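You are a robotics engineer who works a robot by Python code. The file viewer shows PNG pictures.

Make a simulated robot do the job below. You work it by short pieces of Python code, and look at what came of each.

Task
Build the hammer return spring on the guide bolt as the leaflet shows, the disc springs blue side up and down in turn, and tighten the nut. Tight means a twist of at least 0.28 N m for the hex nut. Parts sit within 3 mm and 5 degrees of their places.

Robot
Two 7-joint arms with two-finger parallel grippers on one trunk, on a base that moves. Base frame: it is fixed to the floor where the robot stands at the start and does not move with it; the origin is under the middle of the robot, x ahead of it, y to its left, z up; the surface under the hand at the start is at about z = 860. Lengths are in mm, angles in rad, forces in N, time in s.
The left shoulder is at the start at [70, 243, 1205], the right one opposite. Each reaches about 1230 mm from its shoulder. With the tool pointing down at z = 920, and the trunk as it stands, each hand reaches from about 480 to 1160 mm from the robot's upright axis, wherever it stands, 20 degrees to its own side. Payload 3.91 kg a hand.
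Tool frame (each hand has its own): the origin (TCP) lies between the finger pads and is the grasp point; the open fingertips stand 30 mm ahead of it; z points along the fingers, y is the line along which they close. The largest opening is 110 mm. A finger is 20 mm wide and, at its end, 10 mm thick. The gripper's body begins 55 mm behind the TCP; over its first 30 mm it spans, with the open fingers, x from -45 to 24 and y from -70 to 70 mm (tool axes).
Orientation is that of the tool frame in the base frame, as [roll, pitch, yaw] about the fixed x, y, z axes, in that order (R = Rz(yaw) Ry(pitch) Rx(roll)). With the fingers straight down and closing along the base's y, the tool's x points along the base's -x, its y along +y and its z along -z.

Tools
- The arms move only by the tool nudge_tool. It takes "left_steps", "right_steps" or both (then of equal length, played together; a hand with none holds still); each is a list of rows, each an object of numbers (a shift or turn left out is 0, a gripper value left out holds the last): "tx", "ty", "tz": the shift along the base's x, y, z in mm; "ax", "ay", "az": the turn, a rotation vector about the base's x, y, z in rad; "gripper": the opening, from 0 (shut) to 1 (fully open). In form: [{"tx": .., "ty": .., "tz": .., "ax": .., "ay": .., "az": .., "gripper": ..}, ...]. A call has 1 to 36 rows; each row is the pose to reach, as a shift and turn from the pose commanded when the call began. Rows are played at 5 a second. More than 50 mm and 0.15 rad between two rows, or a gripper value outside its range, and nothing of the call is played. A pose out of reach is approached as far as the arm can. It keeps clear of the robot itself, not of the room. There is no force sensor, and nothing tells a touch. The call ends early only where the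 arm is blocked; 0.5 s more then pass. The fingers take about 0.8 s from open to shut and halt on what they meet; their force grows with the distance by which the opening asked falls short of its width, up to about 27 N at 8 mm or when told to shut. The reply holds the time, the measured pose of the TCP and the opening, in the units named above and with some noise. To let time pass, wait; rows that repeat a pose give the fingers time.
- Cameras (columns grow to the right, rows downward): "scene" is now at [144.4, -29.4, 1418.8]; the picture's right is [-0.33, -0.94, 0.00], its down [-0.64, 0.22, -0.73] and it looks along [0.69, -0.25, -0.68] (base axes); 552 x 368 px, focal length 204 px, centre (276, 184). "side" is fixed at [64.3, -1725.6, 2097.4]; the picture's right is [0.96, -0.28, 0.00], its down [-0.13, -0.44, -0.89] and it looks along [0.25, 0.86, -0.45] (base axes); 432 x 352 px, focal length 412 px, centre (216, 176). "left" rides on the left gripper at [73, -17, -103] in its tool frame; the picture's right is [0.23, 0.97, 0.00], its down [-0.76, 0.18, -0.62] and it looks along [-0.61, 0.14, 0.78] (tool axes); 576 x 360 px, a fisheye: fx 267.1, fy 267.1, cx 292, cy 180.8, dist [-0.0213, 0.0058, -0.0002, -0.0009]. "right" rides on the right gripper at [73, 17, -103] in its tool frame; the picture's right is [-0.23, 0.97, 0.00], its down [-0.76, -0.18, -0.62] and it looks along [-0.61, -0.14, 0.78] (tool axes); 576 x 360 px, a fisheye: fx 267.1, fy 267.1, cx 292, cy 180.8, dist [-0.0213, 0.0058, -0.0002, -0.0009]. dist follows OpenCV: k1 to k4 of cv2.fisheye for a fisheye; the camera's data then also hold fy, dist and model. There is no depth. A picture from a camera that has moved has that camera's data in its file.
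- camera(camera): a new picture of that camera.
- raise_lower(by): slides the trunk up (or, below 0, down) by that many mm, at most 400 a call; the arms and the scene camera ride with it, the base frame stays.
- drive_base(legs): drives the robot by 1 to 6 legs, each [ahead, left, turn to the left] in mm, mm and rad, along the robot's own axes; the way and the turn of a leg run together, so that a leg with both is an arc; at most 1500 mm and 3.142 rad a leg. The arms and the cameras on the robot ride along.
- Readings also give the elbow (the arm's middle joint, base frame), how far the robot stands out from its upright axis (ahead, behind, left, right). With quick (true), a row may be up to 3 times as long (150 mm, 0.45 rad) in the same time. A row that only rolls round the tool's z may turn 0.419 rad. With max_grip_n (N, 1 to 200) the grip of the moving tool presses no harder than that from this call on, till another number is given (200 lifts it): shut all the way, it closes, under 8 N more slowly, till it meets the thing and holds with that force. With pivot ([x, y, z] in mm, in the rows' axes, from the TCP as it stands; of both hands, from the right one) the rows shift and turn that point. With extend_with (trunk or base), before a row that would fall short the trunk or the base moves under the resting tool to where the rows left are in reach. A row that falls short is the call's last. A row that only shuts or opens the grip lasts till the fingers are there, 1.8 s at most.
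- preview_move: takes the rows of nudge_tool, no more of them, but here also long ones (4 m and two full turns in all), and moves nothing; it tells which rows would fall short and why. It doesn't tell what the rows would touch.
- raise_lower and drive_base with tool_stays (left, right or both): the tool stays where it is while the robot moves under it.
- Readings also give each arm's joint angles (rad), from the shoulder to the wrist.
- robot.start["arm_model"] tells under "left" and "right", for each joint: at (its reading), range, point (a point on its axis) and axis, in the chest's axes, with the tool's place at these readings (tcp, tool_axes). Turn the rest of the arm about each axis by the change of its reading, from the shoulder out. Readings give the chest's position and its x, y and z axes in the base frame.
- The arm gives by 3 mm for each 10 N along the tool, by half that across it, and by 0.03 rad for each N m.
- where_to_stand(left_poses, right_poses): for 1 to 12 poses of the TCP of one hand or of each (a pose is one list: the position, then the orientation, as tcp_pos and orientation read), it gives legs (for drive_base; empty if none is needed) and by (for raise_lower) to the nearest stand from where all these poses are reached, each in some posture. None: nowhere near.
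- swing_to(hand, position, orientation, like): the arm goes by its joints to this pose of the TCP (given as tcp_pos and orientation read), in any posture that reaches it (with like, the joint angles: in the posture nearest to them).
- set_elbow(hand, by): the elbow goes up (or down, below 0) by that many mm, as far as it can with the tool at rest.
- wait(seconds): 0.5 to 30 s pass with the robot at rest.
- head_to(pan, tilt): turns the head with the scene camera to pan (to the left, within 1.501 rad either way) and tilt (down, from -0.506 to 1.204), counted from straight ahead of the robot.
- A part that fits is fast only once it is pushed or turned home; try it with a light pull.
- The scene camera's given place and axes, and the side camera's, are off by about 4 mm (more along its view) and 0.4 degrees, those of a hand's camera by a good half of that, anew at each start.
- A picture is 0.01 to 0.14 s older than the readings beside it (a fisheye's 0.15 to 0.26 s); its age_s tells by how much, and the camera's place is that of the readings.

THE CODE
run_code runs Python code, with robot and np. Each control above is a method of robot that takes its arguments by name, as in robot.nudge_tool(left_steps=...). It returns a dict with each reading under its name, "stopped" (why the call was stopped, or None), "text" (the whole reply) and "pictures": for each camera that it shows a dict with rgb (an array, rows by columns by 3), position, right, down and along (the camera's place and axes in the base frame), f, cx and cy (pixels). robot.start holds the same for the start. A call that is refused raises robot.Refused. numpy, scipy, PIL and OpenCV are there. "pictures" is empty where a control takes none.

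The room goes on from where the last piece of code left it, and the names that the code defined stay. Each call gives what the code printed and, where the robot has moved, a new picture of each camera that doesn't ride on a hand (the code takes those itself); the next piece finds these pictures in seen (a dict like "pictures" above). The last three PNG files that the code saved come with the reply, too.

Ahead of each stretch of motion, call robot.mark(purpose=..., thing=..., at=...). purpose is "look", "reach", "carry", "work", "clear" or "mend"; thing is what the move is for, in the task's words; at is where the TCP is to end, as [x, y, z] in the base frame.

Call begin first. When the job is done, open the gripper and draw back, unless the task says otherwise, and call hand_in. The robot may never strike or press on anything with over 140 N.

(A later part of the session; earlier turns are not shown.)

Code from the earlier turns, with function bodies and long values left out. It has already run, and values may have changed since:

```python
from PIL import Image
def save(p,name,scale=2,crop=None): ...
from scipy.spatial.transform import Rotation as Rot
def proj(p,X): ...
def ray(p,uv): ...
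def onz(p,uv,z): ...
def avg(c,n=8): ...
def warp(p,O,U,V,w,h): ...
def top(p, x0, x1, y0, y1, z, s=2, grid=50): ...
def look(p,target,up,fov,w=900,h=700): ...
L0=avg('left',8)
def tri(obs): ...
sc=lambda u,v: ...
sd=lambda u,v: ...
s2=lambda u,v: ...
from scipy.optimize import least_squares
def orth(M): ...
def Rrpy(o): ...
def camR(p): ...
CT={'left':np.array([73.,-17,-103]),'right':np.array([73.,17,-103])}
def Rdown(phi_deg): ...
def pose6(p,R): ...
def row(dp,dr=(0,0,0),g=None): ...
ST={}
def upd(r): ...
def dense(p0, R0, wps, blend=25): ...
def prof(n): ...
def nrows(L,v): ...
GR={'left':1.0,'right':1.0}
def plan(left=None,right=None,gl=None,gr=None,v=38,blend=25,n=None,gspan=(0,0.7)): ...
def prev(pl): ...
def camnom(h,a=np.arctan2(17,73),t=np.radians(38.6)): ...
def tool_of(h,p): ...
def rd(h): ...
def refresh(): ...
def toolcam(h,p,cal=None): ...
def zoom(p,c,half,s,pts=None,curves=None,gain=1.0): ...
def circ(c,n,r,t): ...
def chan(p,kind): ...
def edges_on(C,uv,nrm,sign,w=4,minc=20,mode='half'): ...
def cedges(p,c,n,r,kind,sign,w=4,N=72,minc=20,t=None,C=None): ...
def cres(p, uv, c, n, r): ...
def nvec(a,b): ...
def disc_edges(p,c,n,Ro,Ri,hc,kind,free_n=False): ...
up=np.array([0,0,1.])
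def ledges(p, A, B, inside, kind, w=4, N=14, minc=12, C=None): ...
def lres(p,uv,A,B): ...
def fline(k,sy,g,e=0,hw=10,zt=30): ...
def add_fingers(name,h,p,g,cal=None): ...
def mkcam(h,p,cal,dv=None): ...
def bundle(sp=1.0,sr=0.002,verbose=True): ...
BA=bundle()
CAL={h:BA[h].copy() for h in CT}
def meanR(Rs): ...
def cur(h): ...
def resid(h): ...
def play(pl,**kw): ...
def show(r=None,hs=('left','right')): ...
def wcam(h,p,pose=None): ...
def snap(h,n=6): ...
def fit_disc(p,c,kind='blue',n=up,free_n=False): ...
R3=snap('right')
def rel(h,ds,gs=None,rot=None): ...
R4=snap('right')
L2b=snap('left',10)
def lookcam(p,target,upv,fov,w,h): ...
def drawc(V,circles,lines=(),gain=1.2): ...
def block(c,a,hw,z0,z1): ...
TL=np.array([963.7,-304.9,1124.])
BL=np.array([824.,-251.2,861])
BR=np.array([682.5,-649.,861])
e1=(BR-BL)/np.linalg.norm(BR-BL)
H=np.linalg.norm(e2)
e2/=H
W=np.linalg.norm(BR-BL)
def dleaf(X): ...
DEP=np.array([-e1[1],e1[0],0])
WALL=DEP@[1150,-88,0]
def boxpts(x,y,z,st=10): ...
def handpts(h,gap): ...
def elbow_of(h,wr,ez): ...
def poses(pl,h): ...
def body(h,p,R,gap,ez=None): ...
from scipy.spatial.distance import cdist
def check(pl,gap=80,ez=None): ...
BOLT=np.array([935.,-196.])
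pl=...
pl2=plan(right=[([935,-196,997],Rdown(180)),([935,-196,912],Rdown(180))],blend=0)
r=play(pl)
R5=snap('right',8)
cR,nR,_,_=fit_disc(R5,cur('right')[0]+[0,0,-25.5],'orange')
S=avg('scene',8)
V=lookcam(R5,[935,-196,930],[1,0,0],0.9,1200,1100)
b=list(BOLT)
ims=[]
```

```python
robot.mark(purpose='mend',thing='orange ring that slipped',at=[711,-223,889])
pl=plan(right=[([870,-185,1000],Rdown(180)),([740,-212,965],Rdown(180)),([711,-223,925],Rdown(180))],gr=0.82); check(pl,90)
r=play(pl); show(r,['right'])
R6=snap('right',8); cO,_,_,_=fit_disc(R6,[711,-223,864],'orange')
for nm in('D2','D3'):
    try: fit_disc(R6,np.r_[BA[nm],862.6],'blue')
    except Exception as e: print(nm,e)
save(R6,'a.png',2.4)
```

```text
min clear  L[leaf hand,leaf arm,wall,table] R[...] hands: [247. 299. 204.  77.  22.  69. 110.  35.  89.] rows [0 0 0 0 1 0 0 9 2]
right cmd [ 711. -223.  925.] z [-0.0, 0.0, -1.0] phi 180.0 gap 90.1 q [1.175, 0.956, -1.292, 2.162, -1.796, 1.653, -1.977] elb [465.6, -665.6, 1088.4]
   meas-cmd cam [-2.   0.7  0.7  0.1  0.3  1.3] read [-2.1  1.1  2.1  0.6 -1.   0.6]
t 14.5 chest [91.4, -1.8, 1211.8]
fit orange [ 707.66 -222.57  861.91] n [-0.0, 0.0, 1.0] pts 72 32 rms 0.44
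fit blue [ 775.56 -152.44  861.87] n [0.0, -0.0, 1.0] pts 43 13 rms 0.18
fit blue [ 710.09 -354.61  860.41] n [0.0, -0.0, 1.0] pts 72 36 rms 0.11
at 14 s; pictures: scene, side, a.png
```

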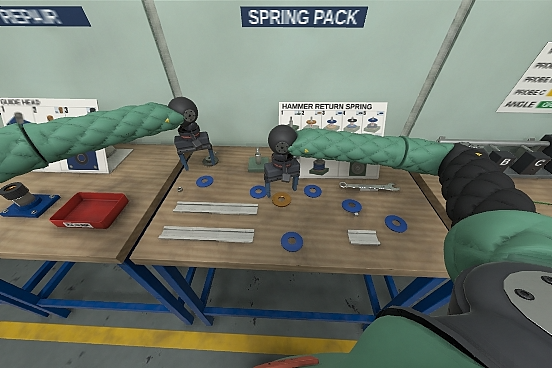

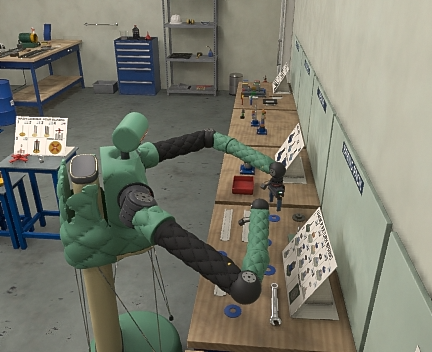

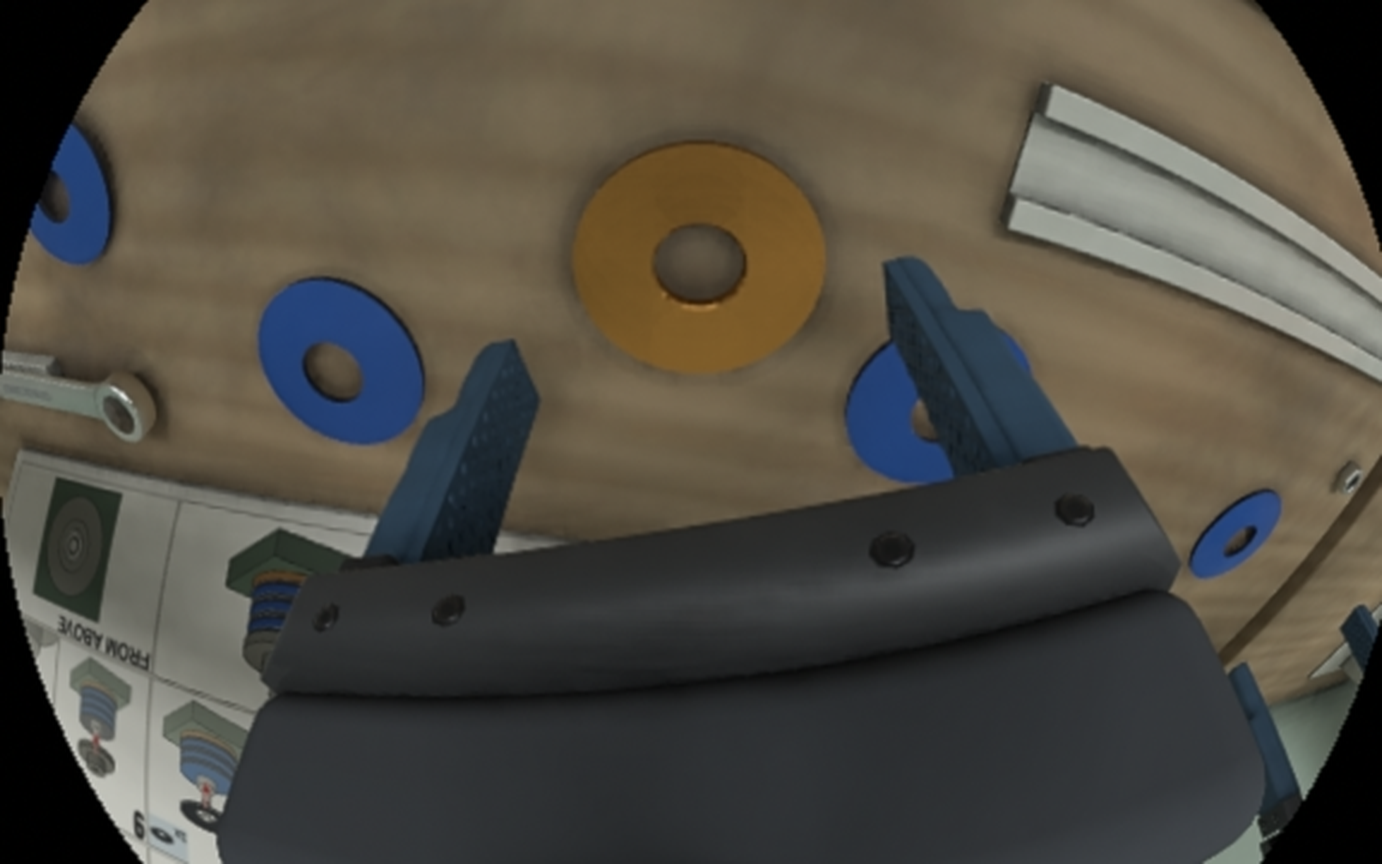

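```python
def intool(h,c): t,R=cur(h); return R.T@(np.asarray(c)-t)
r=play(plan(right=[([707.8,-222.6,893],Rdown(180)),([707.8,-222.6,886],Rdown(180))],gr=0.76,v=14,blend=4)); show(r,['right'])
R7=snap('right',8); c7,_,_,_=fit_disc(R7,cO+[0,0,0],'orange'); print('ring in tool',intool('right',c7)); fit_disc(R7,c7,'orange',free_n=True)
a,_=zoom(R7,(292,135),110,6,gain=1.4); Image.fromarray(a[200:1100]).save('a.png')
```

```text
right cmd [ 707.8 -222.6  886. ] z [-0.0, -0.0, -1.0] phi 180.0 gap 82.9 q [1.129, 0.955, -1.316, 2.149, -1.85, 1.613, -1.99] elb [461.1, -662.8, 1074.6]
   meas-cmd cam [-1.2  0.   4.2  1.3  0.   3. ] read [-1.1  0.8  4.1  0.6 -1.   2.6]
t 16.1 chest [91.7, -1.8, 1210.7]
fit orange [ 707.55 -222.81  861.36] n [-0.0, 0.0, 1.0] pts 64 24 rms 0.48
ring in tool [ 0.25 -0.21 24.64]
fit orange [ 708.01 -222.95  860.27] n [-0.028, 0.005, 1.0] pts 64 23 rms 0.34
at 16 s; pictures: scene, side, a.png
```

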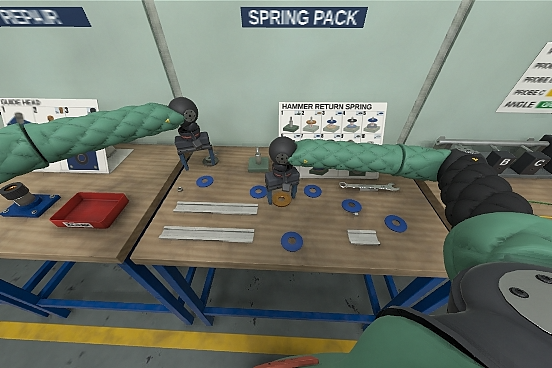

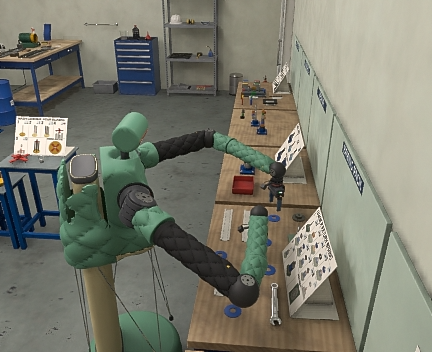

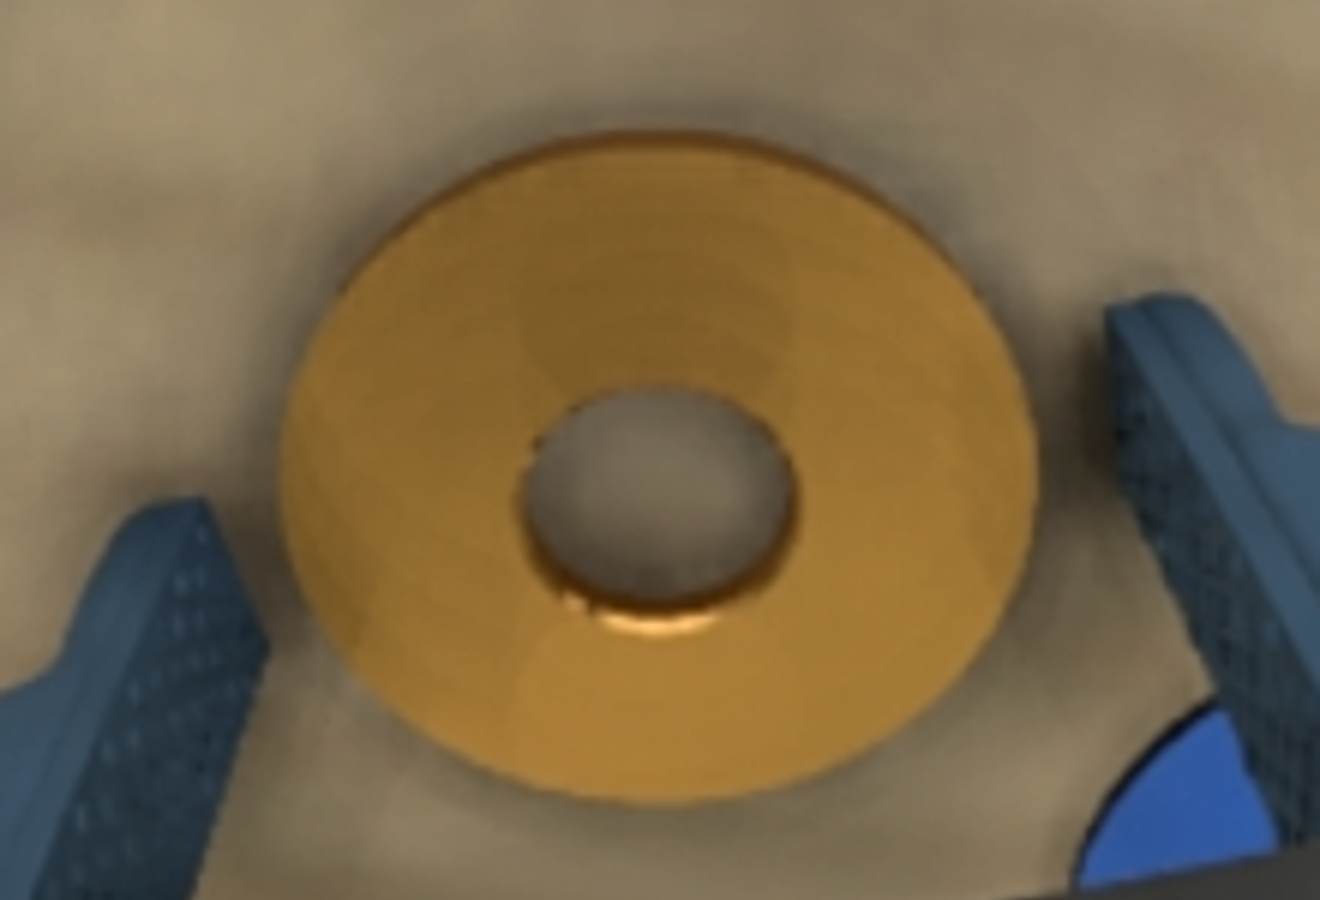

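```python
r=play(rel('right',[[0,0,0.5]],[0.5]),max_grip_n=12); show(r,['right'])
R8=snap('right',6); c8,_,_,_=fit_disc(R8,c7,'orange'); print('ring in tool',intool('right',c8))
r=play(rel('right',[[0,0,3],[0,0,7],[0,0,9]])); show(r,['right'])
R9=snap('right',6); c9,_,_,_=fit_disc(R9,c7+[0,0,9],'orange'); print('ring in tool',intool('right',c9)); fit_disc(R9,c9,'orange',free_n=True)
a,_=zoom(R9,(292,135),110,6,gain=1.4); Image.fromarray(a[200:1100]).save('a.png')
```

```text
right cmd [ 707.8 -222.6  886.5] z [0.0, -0.0, -1.0] phi 180.0 gap 70.8 q [1.129, 0.955, -1.316, 2.149, -1.85, 1.613, -1.988] elb [464.5, -663.5, 1075.0]
   meas-cmd cam [-0.7  0.3  3.6  1.5  0.4  1.6] read [-0.7  1.   3.6  0.6 -1.   0.6]
t 17.1 chest [92.2, -2.1, 1210.6]
fit orange [ 706.82 -222.48  861.92] n [-0.0, 0.0, 1.0] pts 64 23 rms 0.49
ring in tool [ 0.98  0.12 24.58]
right cmd [ 707.8 -222.6  895.5] z [0.0, -0.0, -1.0] phi 180.0 gap 70.8 q [1.136, 0.955, -1.311, 2.154, -1.84, 1.62, -1.984] elb [462.0, -661.4, 1076.1]
   meas-cmd cam [0.2 1.5 1.  0.8 2.8 2. ] read [-1.9  1.   0.3  2.6  1.   0.6]
t 18.2 chest [92.7, -2.7, 1212.2]
fit orange [ 706.83 -222.53  870.97] n [-0.0, 0.0, 1.0] pts 65 23 rms 0.52
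ring in tool [ 0.97  0.07 24.53]
fit orange [ 707.33 -222.63  869.66] n [-0.035, 0.006, 0.999] pts 65 23 rms 0.39
at 18 s; pictures: scene, side, a.png
```

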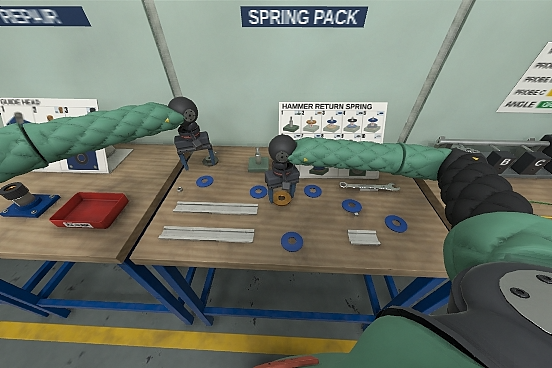

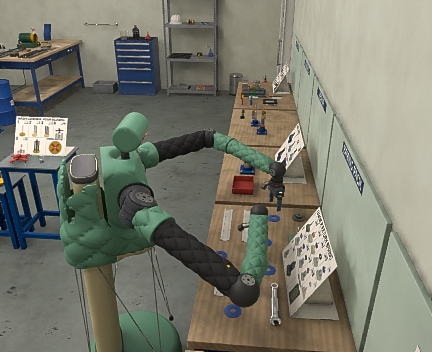

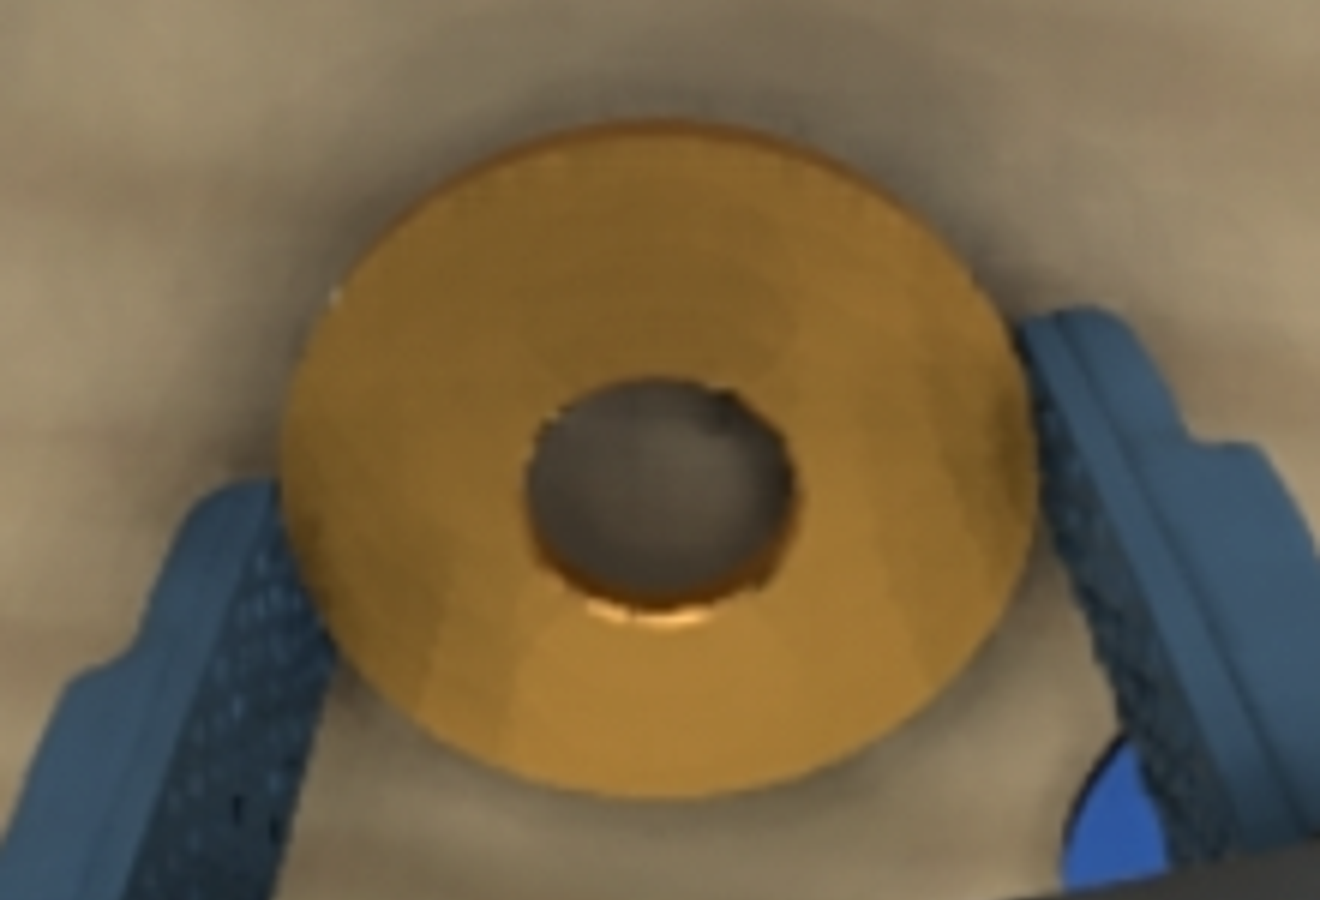

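```python
robot.mark(purpose='carry',thing='orange ring onto the guide bolt',at=[936,-199,910])
pl=plan(right=[([730,-217,915],Rdown(180)),([820,-195,945],Rdown(180))],v=20); check(pl,72)
r=play(pl); show(r,['right'])
R10=snap('right',8); t,R=cur('right'); c10,_,_,_=fit_disc(R10,t+R@[1,0,24.5],'orange'); print('ring in tool',intool('right',c10)); fit_disc(R10,c10,'orange',free_n=True)
save(R10,'a.png',2.4)
```

```text
min clear  L[leaf hand,leaf arm,wall,table] R[...] hands: [249. 299. 204.  77.  27. 116. 209.   9.  98.] rows [0 0 0 0 9 9 9 0 9]
right cmd [ 820. -195.  945.] z [0.0, 0.0, -1.0] phi 180.0 gap 70.8 q [1.237, 0.805, -1.276, 1.913, -1.784, 1.688, -2.084] elb [529.7, -608.7, 1092.6]
   meas-cmd cam [-0.9  1.8  1.2  0.4 -2.4  2.4] read [-1.9  2.   1.4 -0.6 -2.   3.6]
t 20.5 chest [92.9, -1.8, 1210.6]
fit orange [ 818.65 -194.73  920.96] n [-0.0, 0.0, 1.0] pts 52 23 rms 0.44
ring in tool [ 1.35  0.27 24.04]
fit orange [ 819.21 -194.89  919.65] n [-0.027, 0.006, 1.0] pts 53 23 rms 0.35
at 20 s; pictures: scene, side, a.png
```

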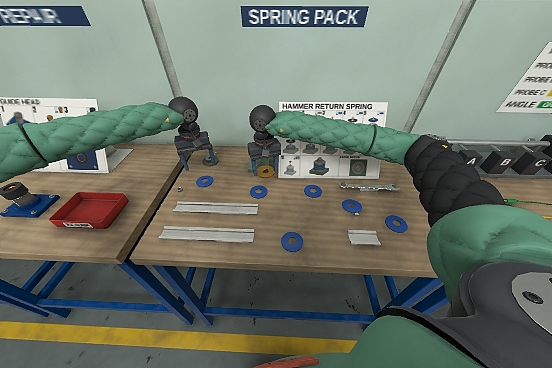

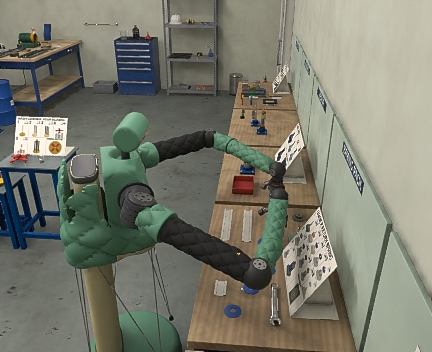

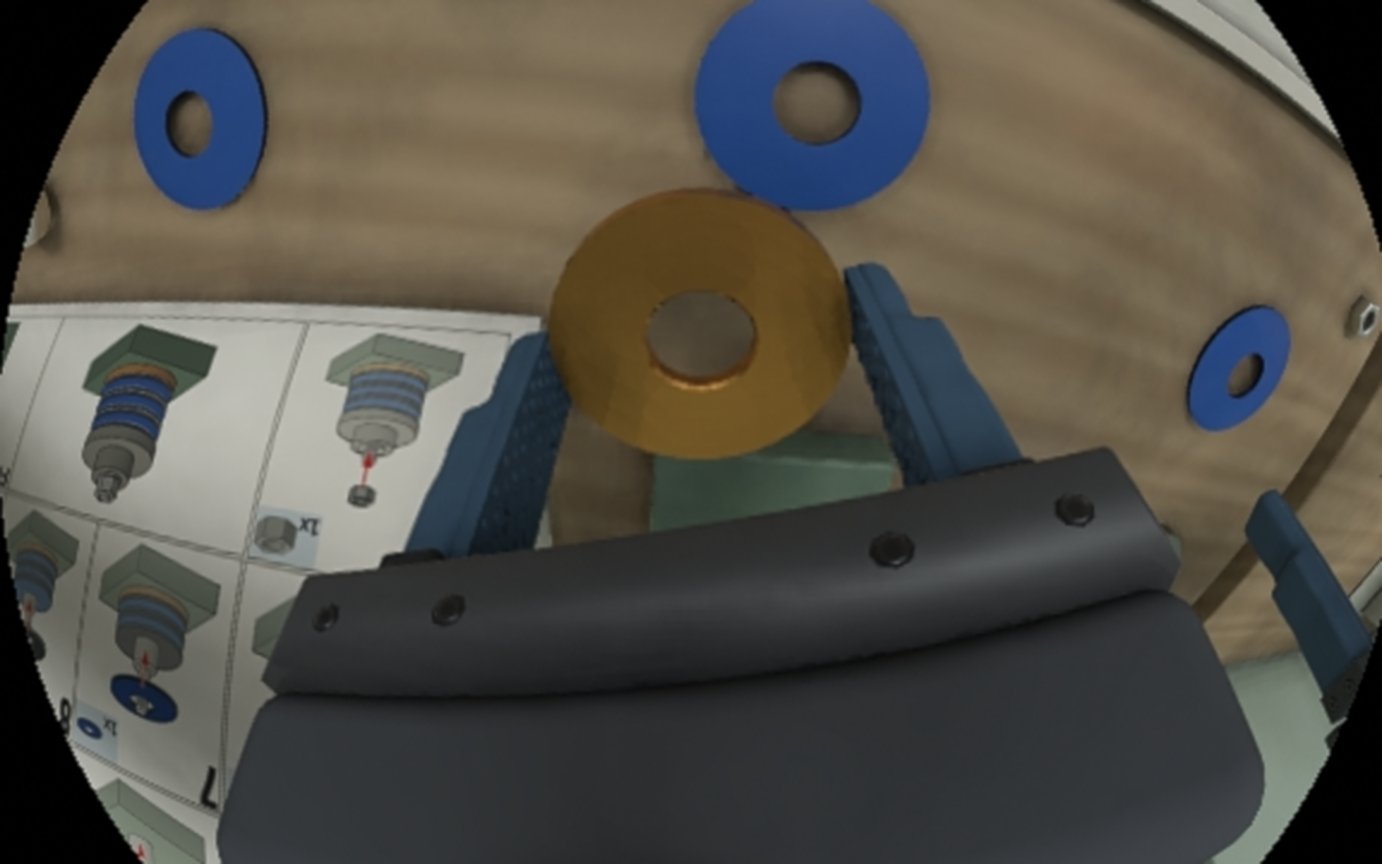

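```python
def chan(p,kind):
    I=p['rgb'].astype(float)
    return {'blue':lambda:I[...,2]-0.72*I[...,0],'orange':lambda:I[...,0]-1.38*I[...,2],'grey':lambda:I.mean(2),'dark':lambda:-I.mean(2),'red':lambda:I[...,0],
            'green':lambda:I[...,1]-I[...,0],'ngreen':lambda:I[...,0]-I[...,1],'metal':lambda:I[...,2]-0.75*I[...,0]}[kind]()
V=lookcam(R5,[936,-199,925],[1,0,0],0.3,1100,1100); b=[936.3,-199.2]
a=drawc(V,[(b+[880],12.2),(b+[922.5],12.2),(b+[924.5],10.2),(b+[924.5],5.9),(b+[956],4.8),(b+[955],5.9)],gain=1.3)
Image.fromarray(np.hstack([np.clip(V['rgb'][:,250:850]*1.3,0,255).astype(np.uint8),a[:,250:850]])).save('a.png')
def block_sil(p,c,ang,hw,z0=860.,z1=880.):
    e1_=np.array([np.cos(ang),np.sin(ang),0]); e2_=np.array([-np.sin(ang),np.cos(ang),0]); out=[]; c3=np.r_[c[:2],0]
    for n_,t_ in((e1_,e2_),(-e1_,e2_),(e2_,e1_),(-e2_,e1_)):
        near=(p['position']-c3)@n_>hw; z=z0+0.5 if near else z1-0.6
        out.append((c3+n_*hw-t_*(hw-5)+up*z,c3+n_*hw+t_*(hw-5)+up*z,c3+up*z1))
    return out
def fit_block(p,c,ang=np.radians(-19.5),hw=43.,z1=880.,free=('c','a','hw'),verbose=True):
    x=np.array([c[0],c[1],ang,hw,0.])
    for w in(7,4):
        E=[ledges(p,A+up*x[4],B+up*x[4],I,'green',w=w,N=30,minc=14) for A,B,I in block_sil(p,x[:2],x[2],x[3],z1=z1)]
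        x0=x.copy()
        def f(x):
            o=[lres(p,e,A+up*x[4],B+up*x[4]) for e,(A,B,I) in zip(E,block_sil(p,x[:2],x[2],x[3],z1=z1))]
            return np.concatenate(o+[(x-np.array([x0[0],x0[1],ang,hw,0]))*[0.01,0.01,1 if 'a' in free else 1e3,0.01 if 'hw' in free else 100,0.01 if 'z' in free else 100]])
        s=least_squares(f,x,loss='cauchy',f_scale=0.3); x=s.x
    if verbose: print('block',x[:2],'ang %.2f hw %.2f dz %.2f'%(np.degrees(x[2]),x[3],x[4]),[len(e) for e in E],'mad %.2f'%np.median(np.abs(s.fun)))
    return x
fit_block(R5,[936,-199]); fit_block(L2b,[935,-196]); fit_block(mkcam('left',L0,CAL['left']),[935,-196])
```

```text
block [ 936.1  -199.24] ang -18.56 hw 44.17 dz -0.00 [24, 30, 30, 30] mad 0.15
block [ 934.3  -194.81] ang -18.37 hw 43.08 dz -0.00 [24, 30, 0, 10] mad 0.09
block [ 933.45 -195.26] ang -18.12 hw 43.44 dz -0.00 [30, 30, 19, 15] mad 0.09
at 20 s; pictures: a.png
```

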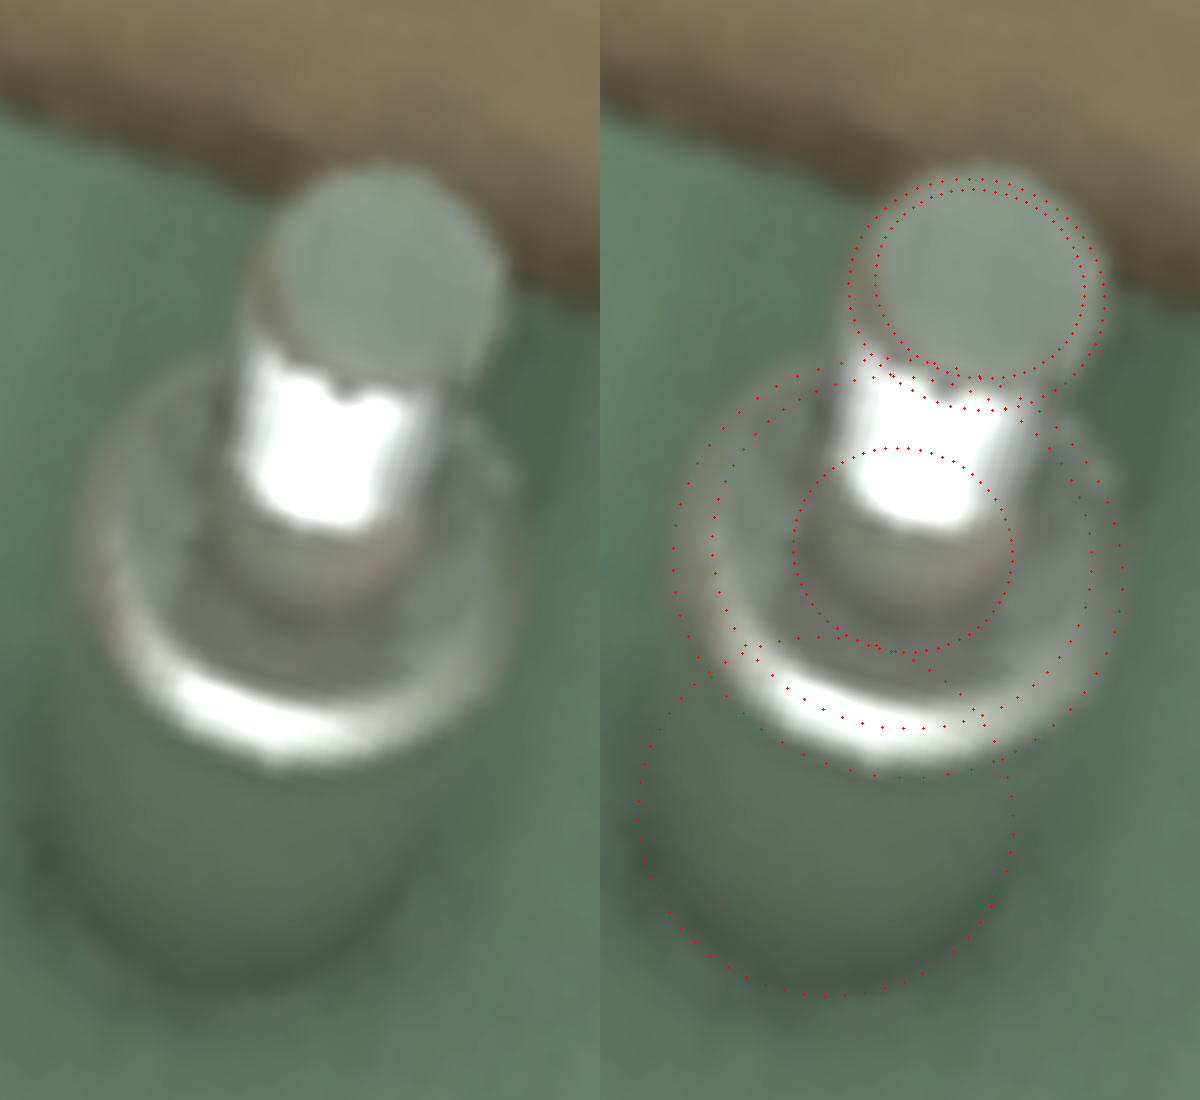

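```python
BOLTH={'right':np.array([936.3,-199.2]),'left':np.array([934.3,-195.])}
tx,ty=937.4,-199.3
pl=plan(right=[([865,-190,992],Rdown(180)),([900,-193,1003],Rdown(180)),([tx,ty,1001],Rdown(180)),([tx,ty,966],Rdown(180))],v=18,blend=8); check(pl,72)
print(np.array([p for p,_ in poses(pl,'right')]).round(0).tolist())
r=play(pl); show(r,['right'])
R11=snap('right',8); t,R=cur('right'); c11,_,_,_=fit_disc(R11,t+R@[1,0,24.5],'orange'); print('ring in tool',intool('right',c11))
def boltview(p,b,zc=940,fov=0.35,extra=(),gain=1.5,name='a.png'):
    V=lookcam(p,[b[0],b[1],zc],[1,0,0],fov,700,800); b=list(b)
    a=drawc(V,[(b+[923.5],12.2),(b+[925.5],10.3),(b+[957.5],5.1)]+list(extra),gain=gain)
    Image.fromarray(np.hstack([np.clip(V['rgb']*gain,0,255).astype(np.uint8),a])).save(name); return V
boltview(R11,BOLTH['right'],extra=[(c11,12.7)]); save(R11,'b.png',2.4)
fit_block(R11,BOLTH['right'],np.radians(-18.5),44.1,free=())
```

```text
min clear  L[leaf hand,leaf arm,wall,table] R[...] hands: [249. 299. 204.  77.  13.  46.  97.  58.  92.] rows [ 0  0  0  0 13 13 10  0  4]
[[823.0, -195.0, 948.0], [828.0, -194.0, 954.0], [837.0, -193.0, 963.0], [848.0, -192.0, 974.0], [859.0, -191.0, 986.0], [873.0, -191.0, 994.0], [888.0, -192.0, 999.0], [904.0, -194.0, 1003.0], [920.0, -196.0, 1002.0], [935.0, -199.0, 1000.0], [937.0, -199.0, 988.0], [937.0, -199.0, 977.0], [937.0, -199.0, 970.0], [937.0, -199.0, 966.0]]
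right cmd [ 937.4 -199.3  966. ] z [0.0, 0.0, -1.0] phi 180.0 gap 70.8 q [1.307, 0.684, -1.272, 1.611, -1.784, 1.696, -2.262] elb [578.5, -557.1, 1105.3]
   meas-cmd cam [-0.2  1.2  1.4  0.6 -5.3  1.8] read [-1.8  0.9  0.4 -0.6 -2.   3.6]
t 23.7 chest [92.5, -1.3, 1211.4]
fit orange [ 936.32 -199.22  941.43] n [-0.0, 0.0, 1.0] pts 60 25 rms 0.52
ring in tool [ 1.08  0.08 24.57]
block [ 935.32 -197.6 ] ang -18.50 hw 44.10 dz -0.00 [5, 30, 15, 18] mad 0.11
at 24 s; pictures: scene, side, a.png, b.png
```

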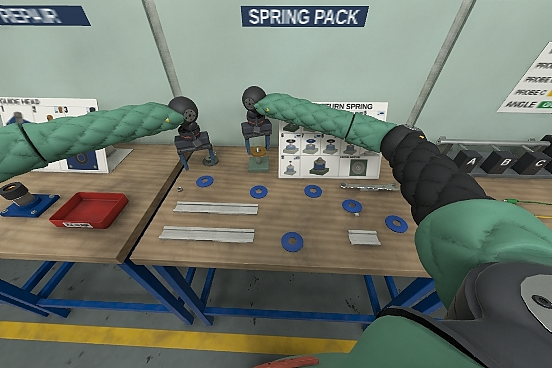

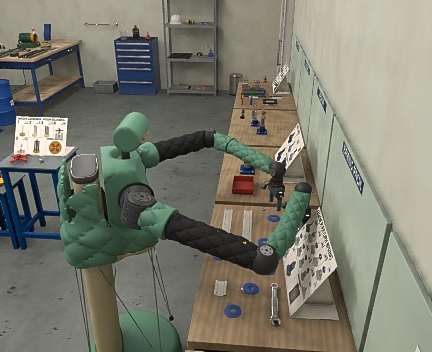

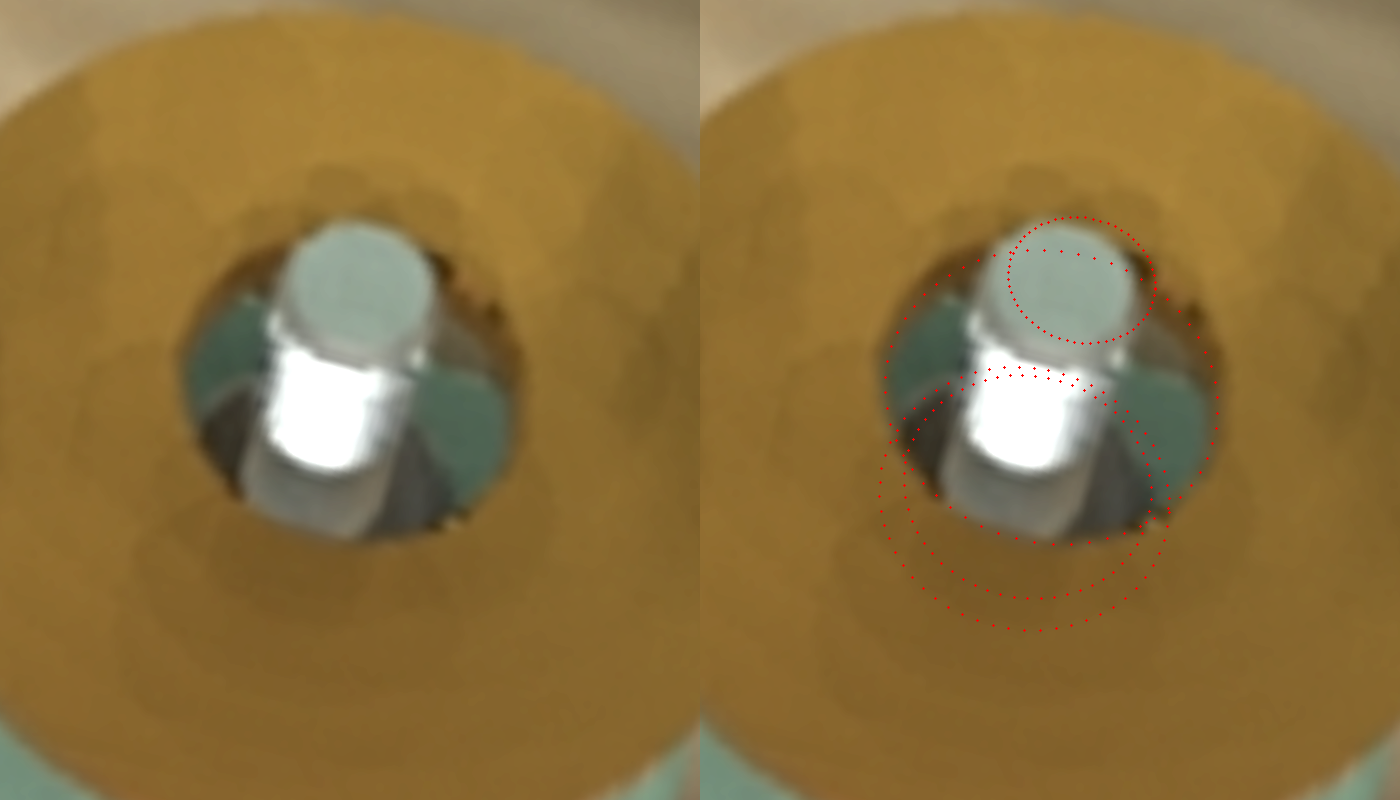

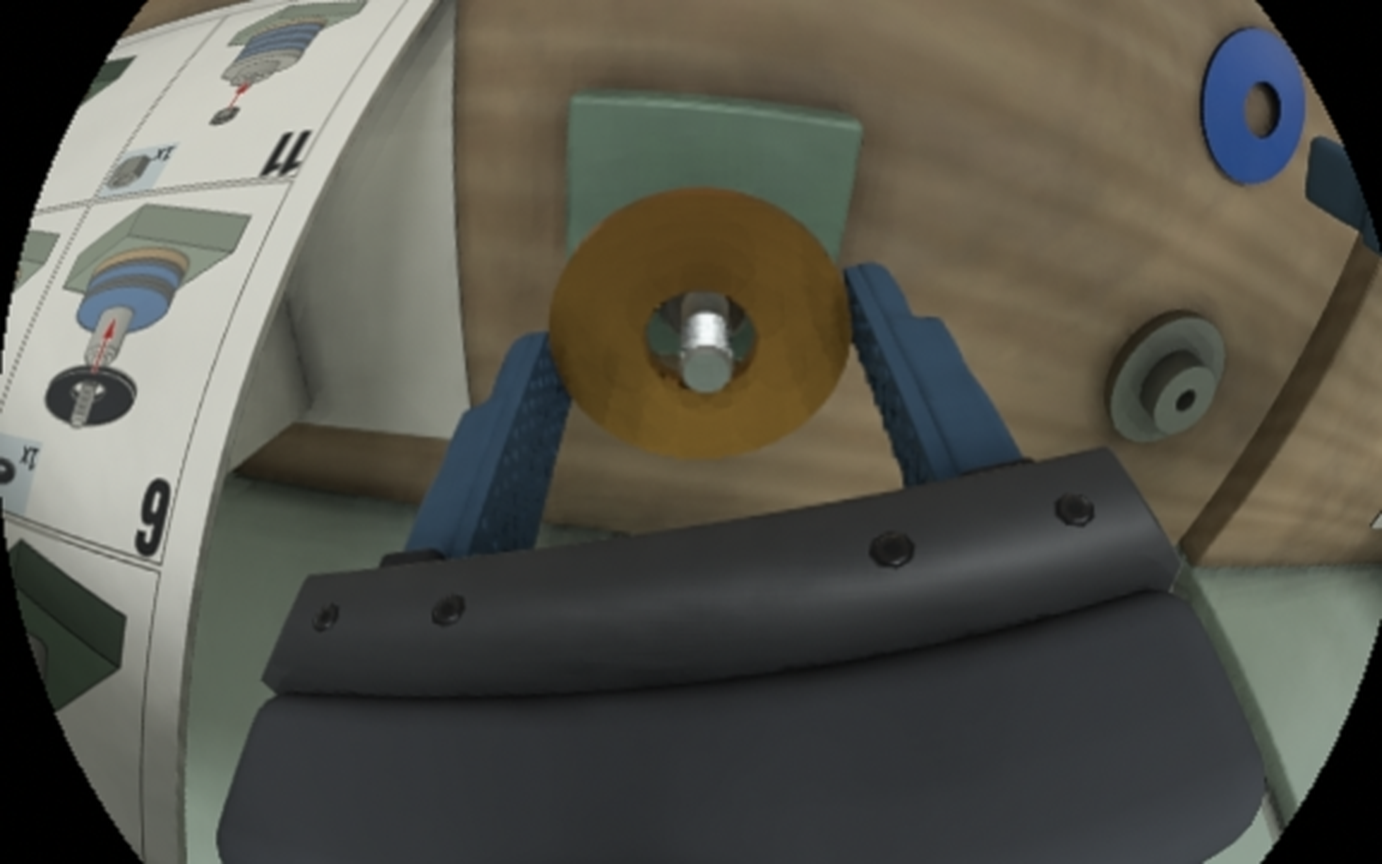

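```python
tx,ty=936.7,-197.8
r=play(plan(right=[([tx,ty,962],Rdown(180)),([tx,ty,910.5],Rdown(180))],v=11,blend=0)); show(r,['right'])
R12=snap('right',8); t,R=cur('right'); c12,_,_,_=fit_disc(R12,t+R@[1,0,24.5],'orange'); print('ring in tool',intool('right',c12)); fit_disc(R12,c12,'orange',free_n=True)
BOLTH['right']=np.array([935.6,-197.7])
boltview(R12,BOLTH['right'],zc=915,fov=0.7); save(R12,'b.png',2.4)
fit_block(R12,BOLTH['right'],np.radians(-18.5),44.1,free=('z',))
```

```text
right cmd [ 936.7 -197.8  910.5] z [0.0, 0.0, -1.0] phi 180.0 gap 70.8 q [1.257, 0.679, -1.3, 1.593, -1.826, 1.634, -2.272] elb [577.2, -554.5, 1085.3]
   meas-cmd cam [ 0.6  0.1  0.2 -0.4 -4.4  2. ] read [-1.7  1.1  0.6 -0.6 -2.   3.6]
t 25.6 chest [92.5, -1.2, 1211.3]
fit orange [ 935.67 -197.59  885.95] n [-0.0, 0.0, 1.0] pts 50 19 rms 0.54
ring in tool [ 1.03  0.21 24.55]
fit orange [ 936.34 -197.75  884.57] n [-0.042, 0.01, 0.999] pts 49 19 rms 0.40
block [ 935.46 -197.82] ang -18.50 hw 44.10 dz -1.97 [14, 29, 19, 18] mad 0.16
at 26 s; pictures: scene, side, a.png, b.png
```

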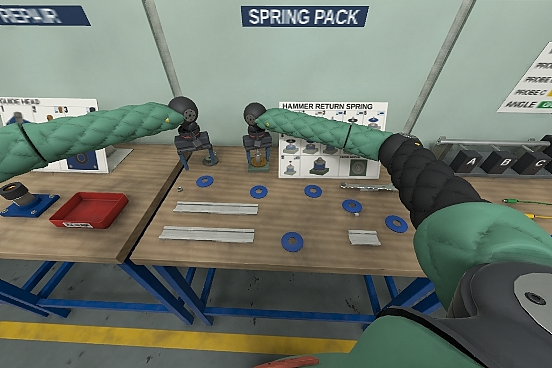

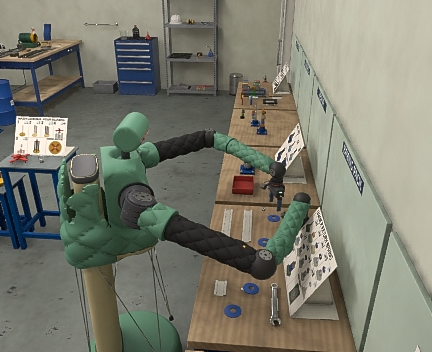

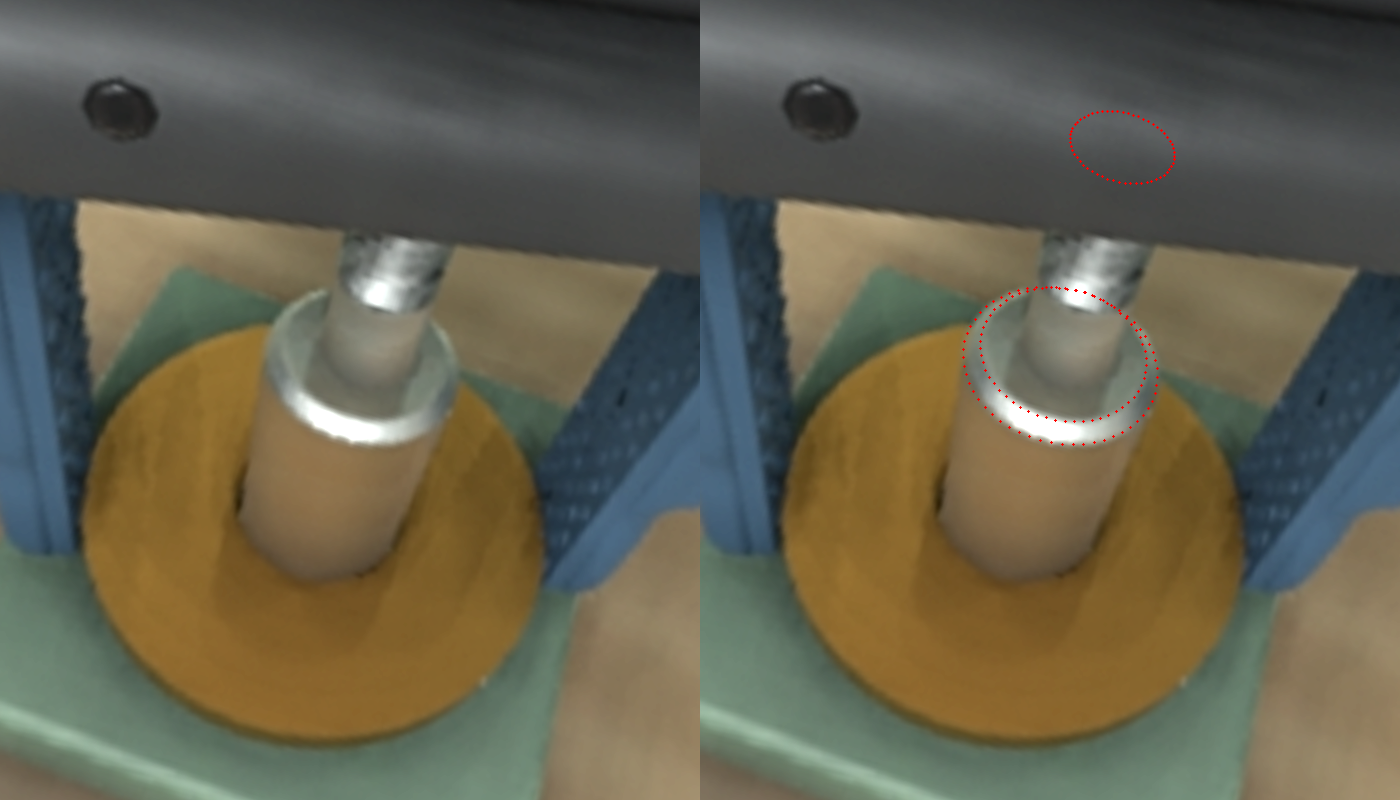

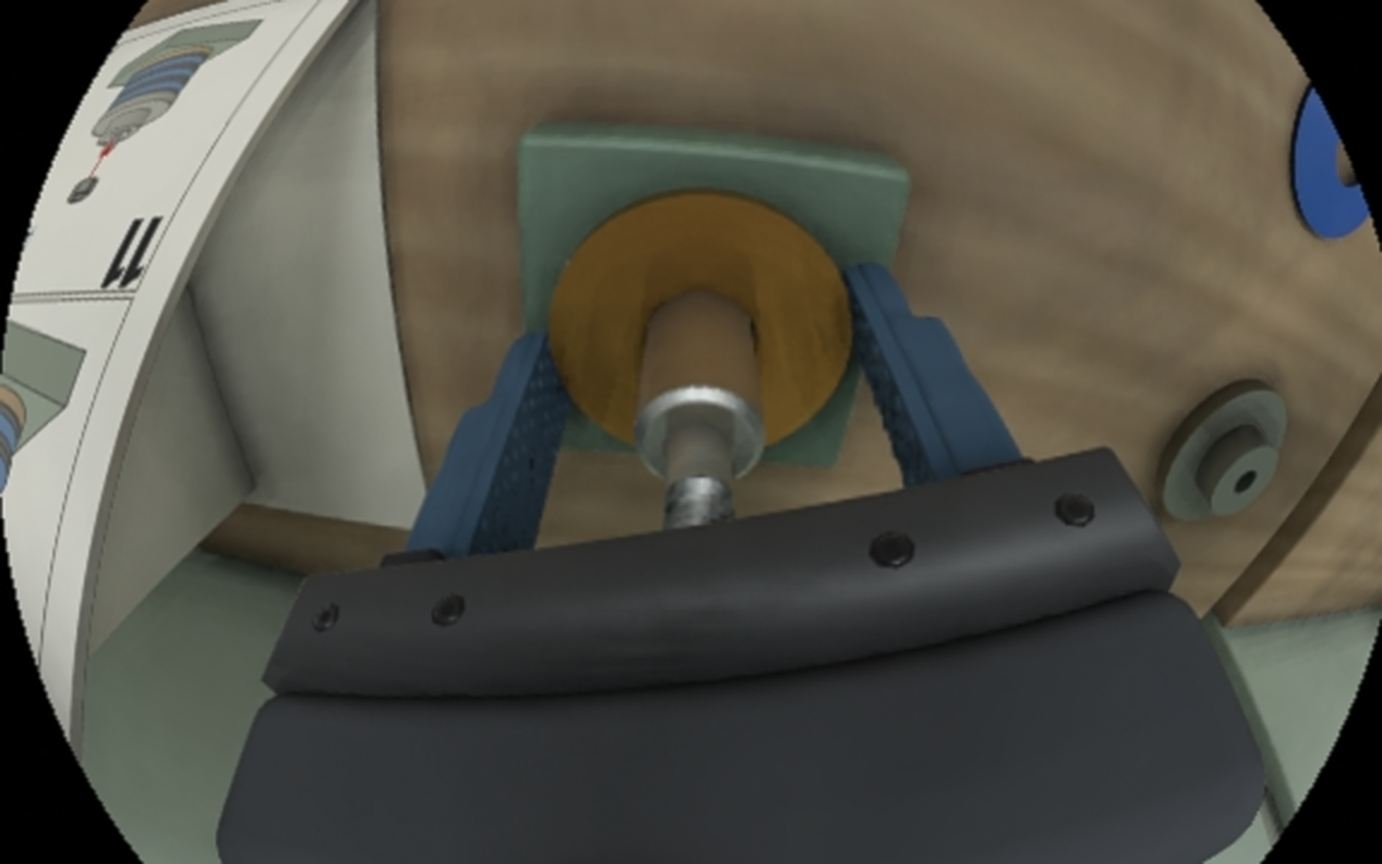

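```python
def cat(*pls):
    # join plans that were all made relative to the current commanded pose
    return {k:sum([p[k] for p in pls],[]) for k in pls[0]}
class At:
    # plan from a future pose; rows stay relative to the present commanded pose
    def __init__(s): s.pose={h:cur(h) for h in CT}; s.g=dict(GR); s.rows={h:[] for h in CT}
    def put(s,h,p,R,g=None):
        p0,R0=cur(h); p=np.array(p,float)
        if g is not None: s.g[h]=g
        s.rows[h].append(row(p-p0,Rot.from_matrix(R@R0.T).as_rotvec(),s.g[h])); s.pose[h]=(p,R); return s
    def step(s,h,d=(0,0,0),g=None,n=1):
        for i in range(n): s.put(h,s.pose[h][0]+d,s.pose[h][1],g)
        return s
    def path(s,h,wps,g=None,v=36,blend=20,gspan=(0,0.7),n=None):
        ss,Pp,Q=dense(*s.pose[h],wps,blend); n=n or nrows(ss[-1],v); g0=s.g[h]
        for i,x in enumerate(prof(n)):
            p=np.array([np.interp(x*ss[-1],ss,Pp[:,k]) for k in range(3)]); q=np.array([np.interp(x*ss[-1],ss,Q[:,k]) for k in range(4)])
            gg=None if g is None else g0+(g-g0)*np.clip(((i+1)/n-gspan[0])/(gspan[1]-gspan[0]),0,1)
            s.put(h,p,Rot.from_quat(q).as_matrix(),gg)
        return s
    def hold(s,h,upto):
        while len(s.rows[h])<upto: s.step(h)
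        return s
    def plan(s):
        n=max(len(v) for v in s.rows.values()); out={}
        for h in CT:
            if s.rows[h]: s.hold(h,n); out[h+'_steps']=s.rows[h]
        return out
D180=Rdown(180)
A=At(); A.step('right',(0,0,-2)); A.step('right',g=0.74); A.step('right',g=0.76)
A.path('right',[([934,-197,940],D180),([840,-195,975],D180),([770,-250,965],D180),([709.5,-354.6,930],D180)],g=0.78,blend=18)
A.hold('left',len(A.rows['right'])-8); A.path('left',[([908.7,42.7,900],D180),([908.7,42.7,887],D180)],g=0.75,v=16,blend=5)
pl=A.plan(); check(pl,84); prev(pl)
robot.mark(purpose='clear',thing='orange ring let go; left hand reaches the first disc spring',at=[709.5,-354.6,930])
r=play(pl); show(r)
L3=snap('left',8); cD1,_,_,_=fit_disc(L3,[908.7,42.7,860],'blue'); print('disc in left tool',intool('left',cD1))
R13=snap('right',8); cD3,_,_,_=fit_disc(R13,[709.5,-354.6,862],'blue')
save(L3,'a.png',2.4); save(R13,'b.png',2.4)
```

```text
min clear  L[leaf hand,leaf arm,wall,table] R[...] hands: [238. 284. 204.  -3.  12.  23.  98.  18.  97.] rows [15 15  0 15  5  0  0  0  6]
16 rows: every row is in reach
left cmd [908.7  42.7 887. ] z [0.0, -0.0, -1.0] phi 180.0 gap 82.2 q [1.491, 0.499, -1.684, 1.587, -1.646, 1.417, -2.047] elb [643.5, 468.5, 1165.2]
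   meas-cmd cam [-2.4  1.2  2.4  2.1  5.8 -3.1] read [-1.6  0.6  4.7 -0.6  5.  -3.6]
right cmd [ 709.5 -354.6  930. ] z [0.0, 0.0, -1.0] phi 180.0 gap 85.7 q [1.166, 1.187, -1.267, 2.143, -1.744, 1.58, -2.211] elb [369.8, -730.4, 1126.1]
   meas-cmd cam [-1.2  0.3  1.3  5.6 -0.8  3. ] read [-1.4 -0.9  1.9  5.6 -3.   2.6]
t 29.6 chest [91.0, -3.1, 1207.2]
fit blue [910.42  41.69 860.73] n [-0.0, 0.0, 1.0] pts 72 36 rms 0.17
disc in left tool [-1.72 -1.01 26.27]
fit blue [ 710.13 -355.02  861.28] n [0.0, 0.0, 1.0] pts 72 36 rms 0.16
at 30 s; pictures: scene, side, a.png, b.png
```

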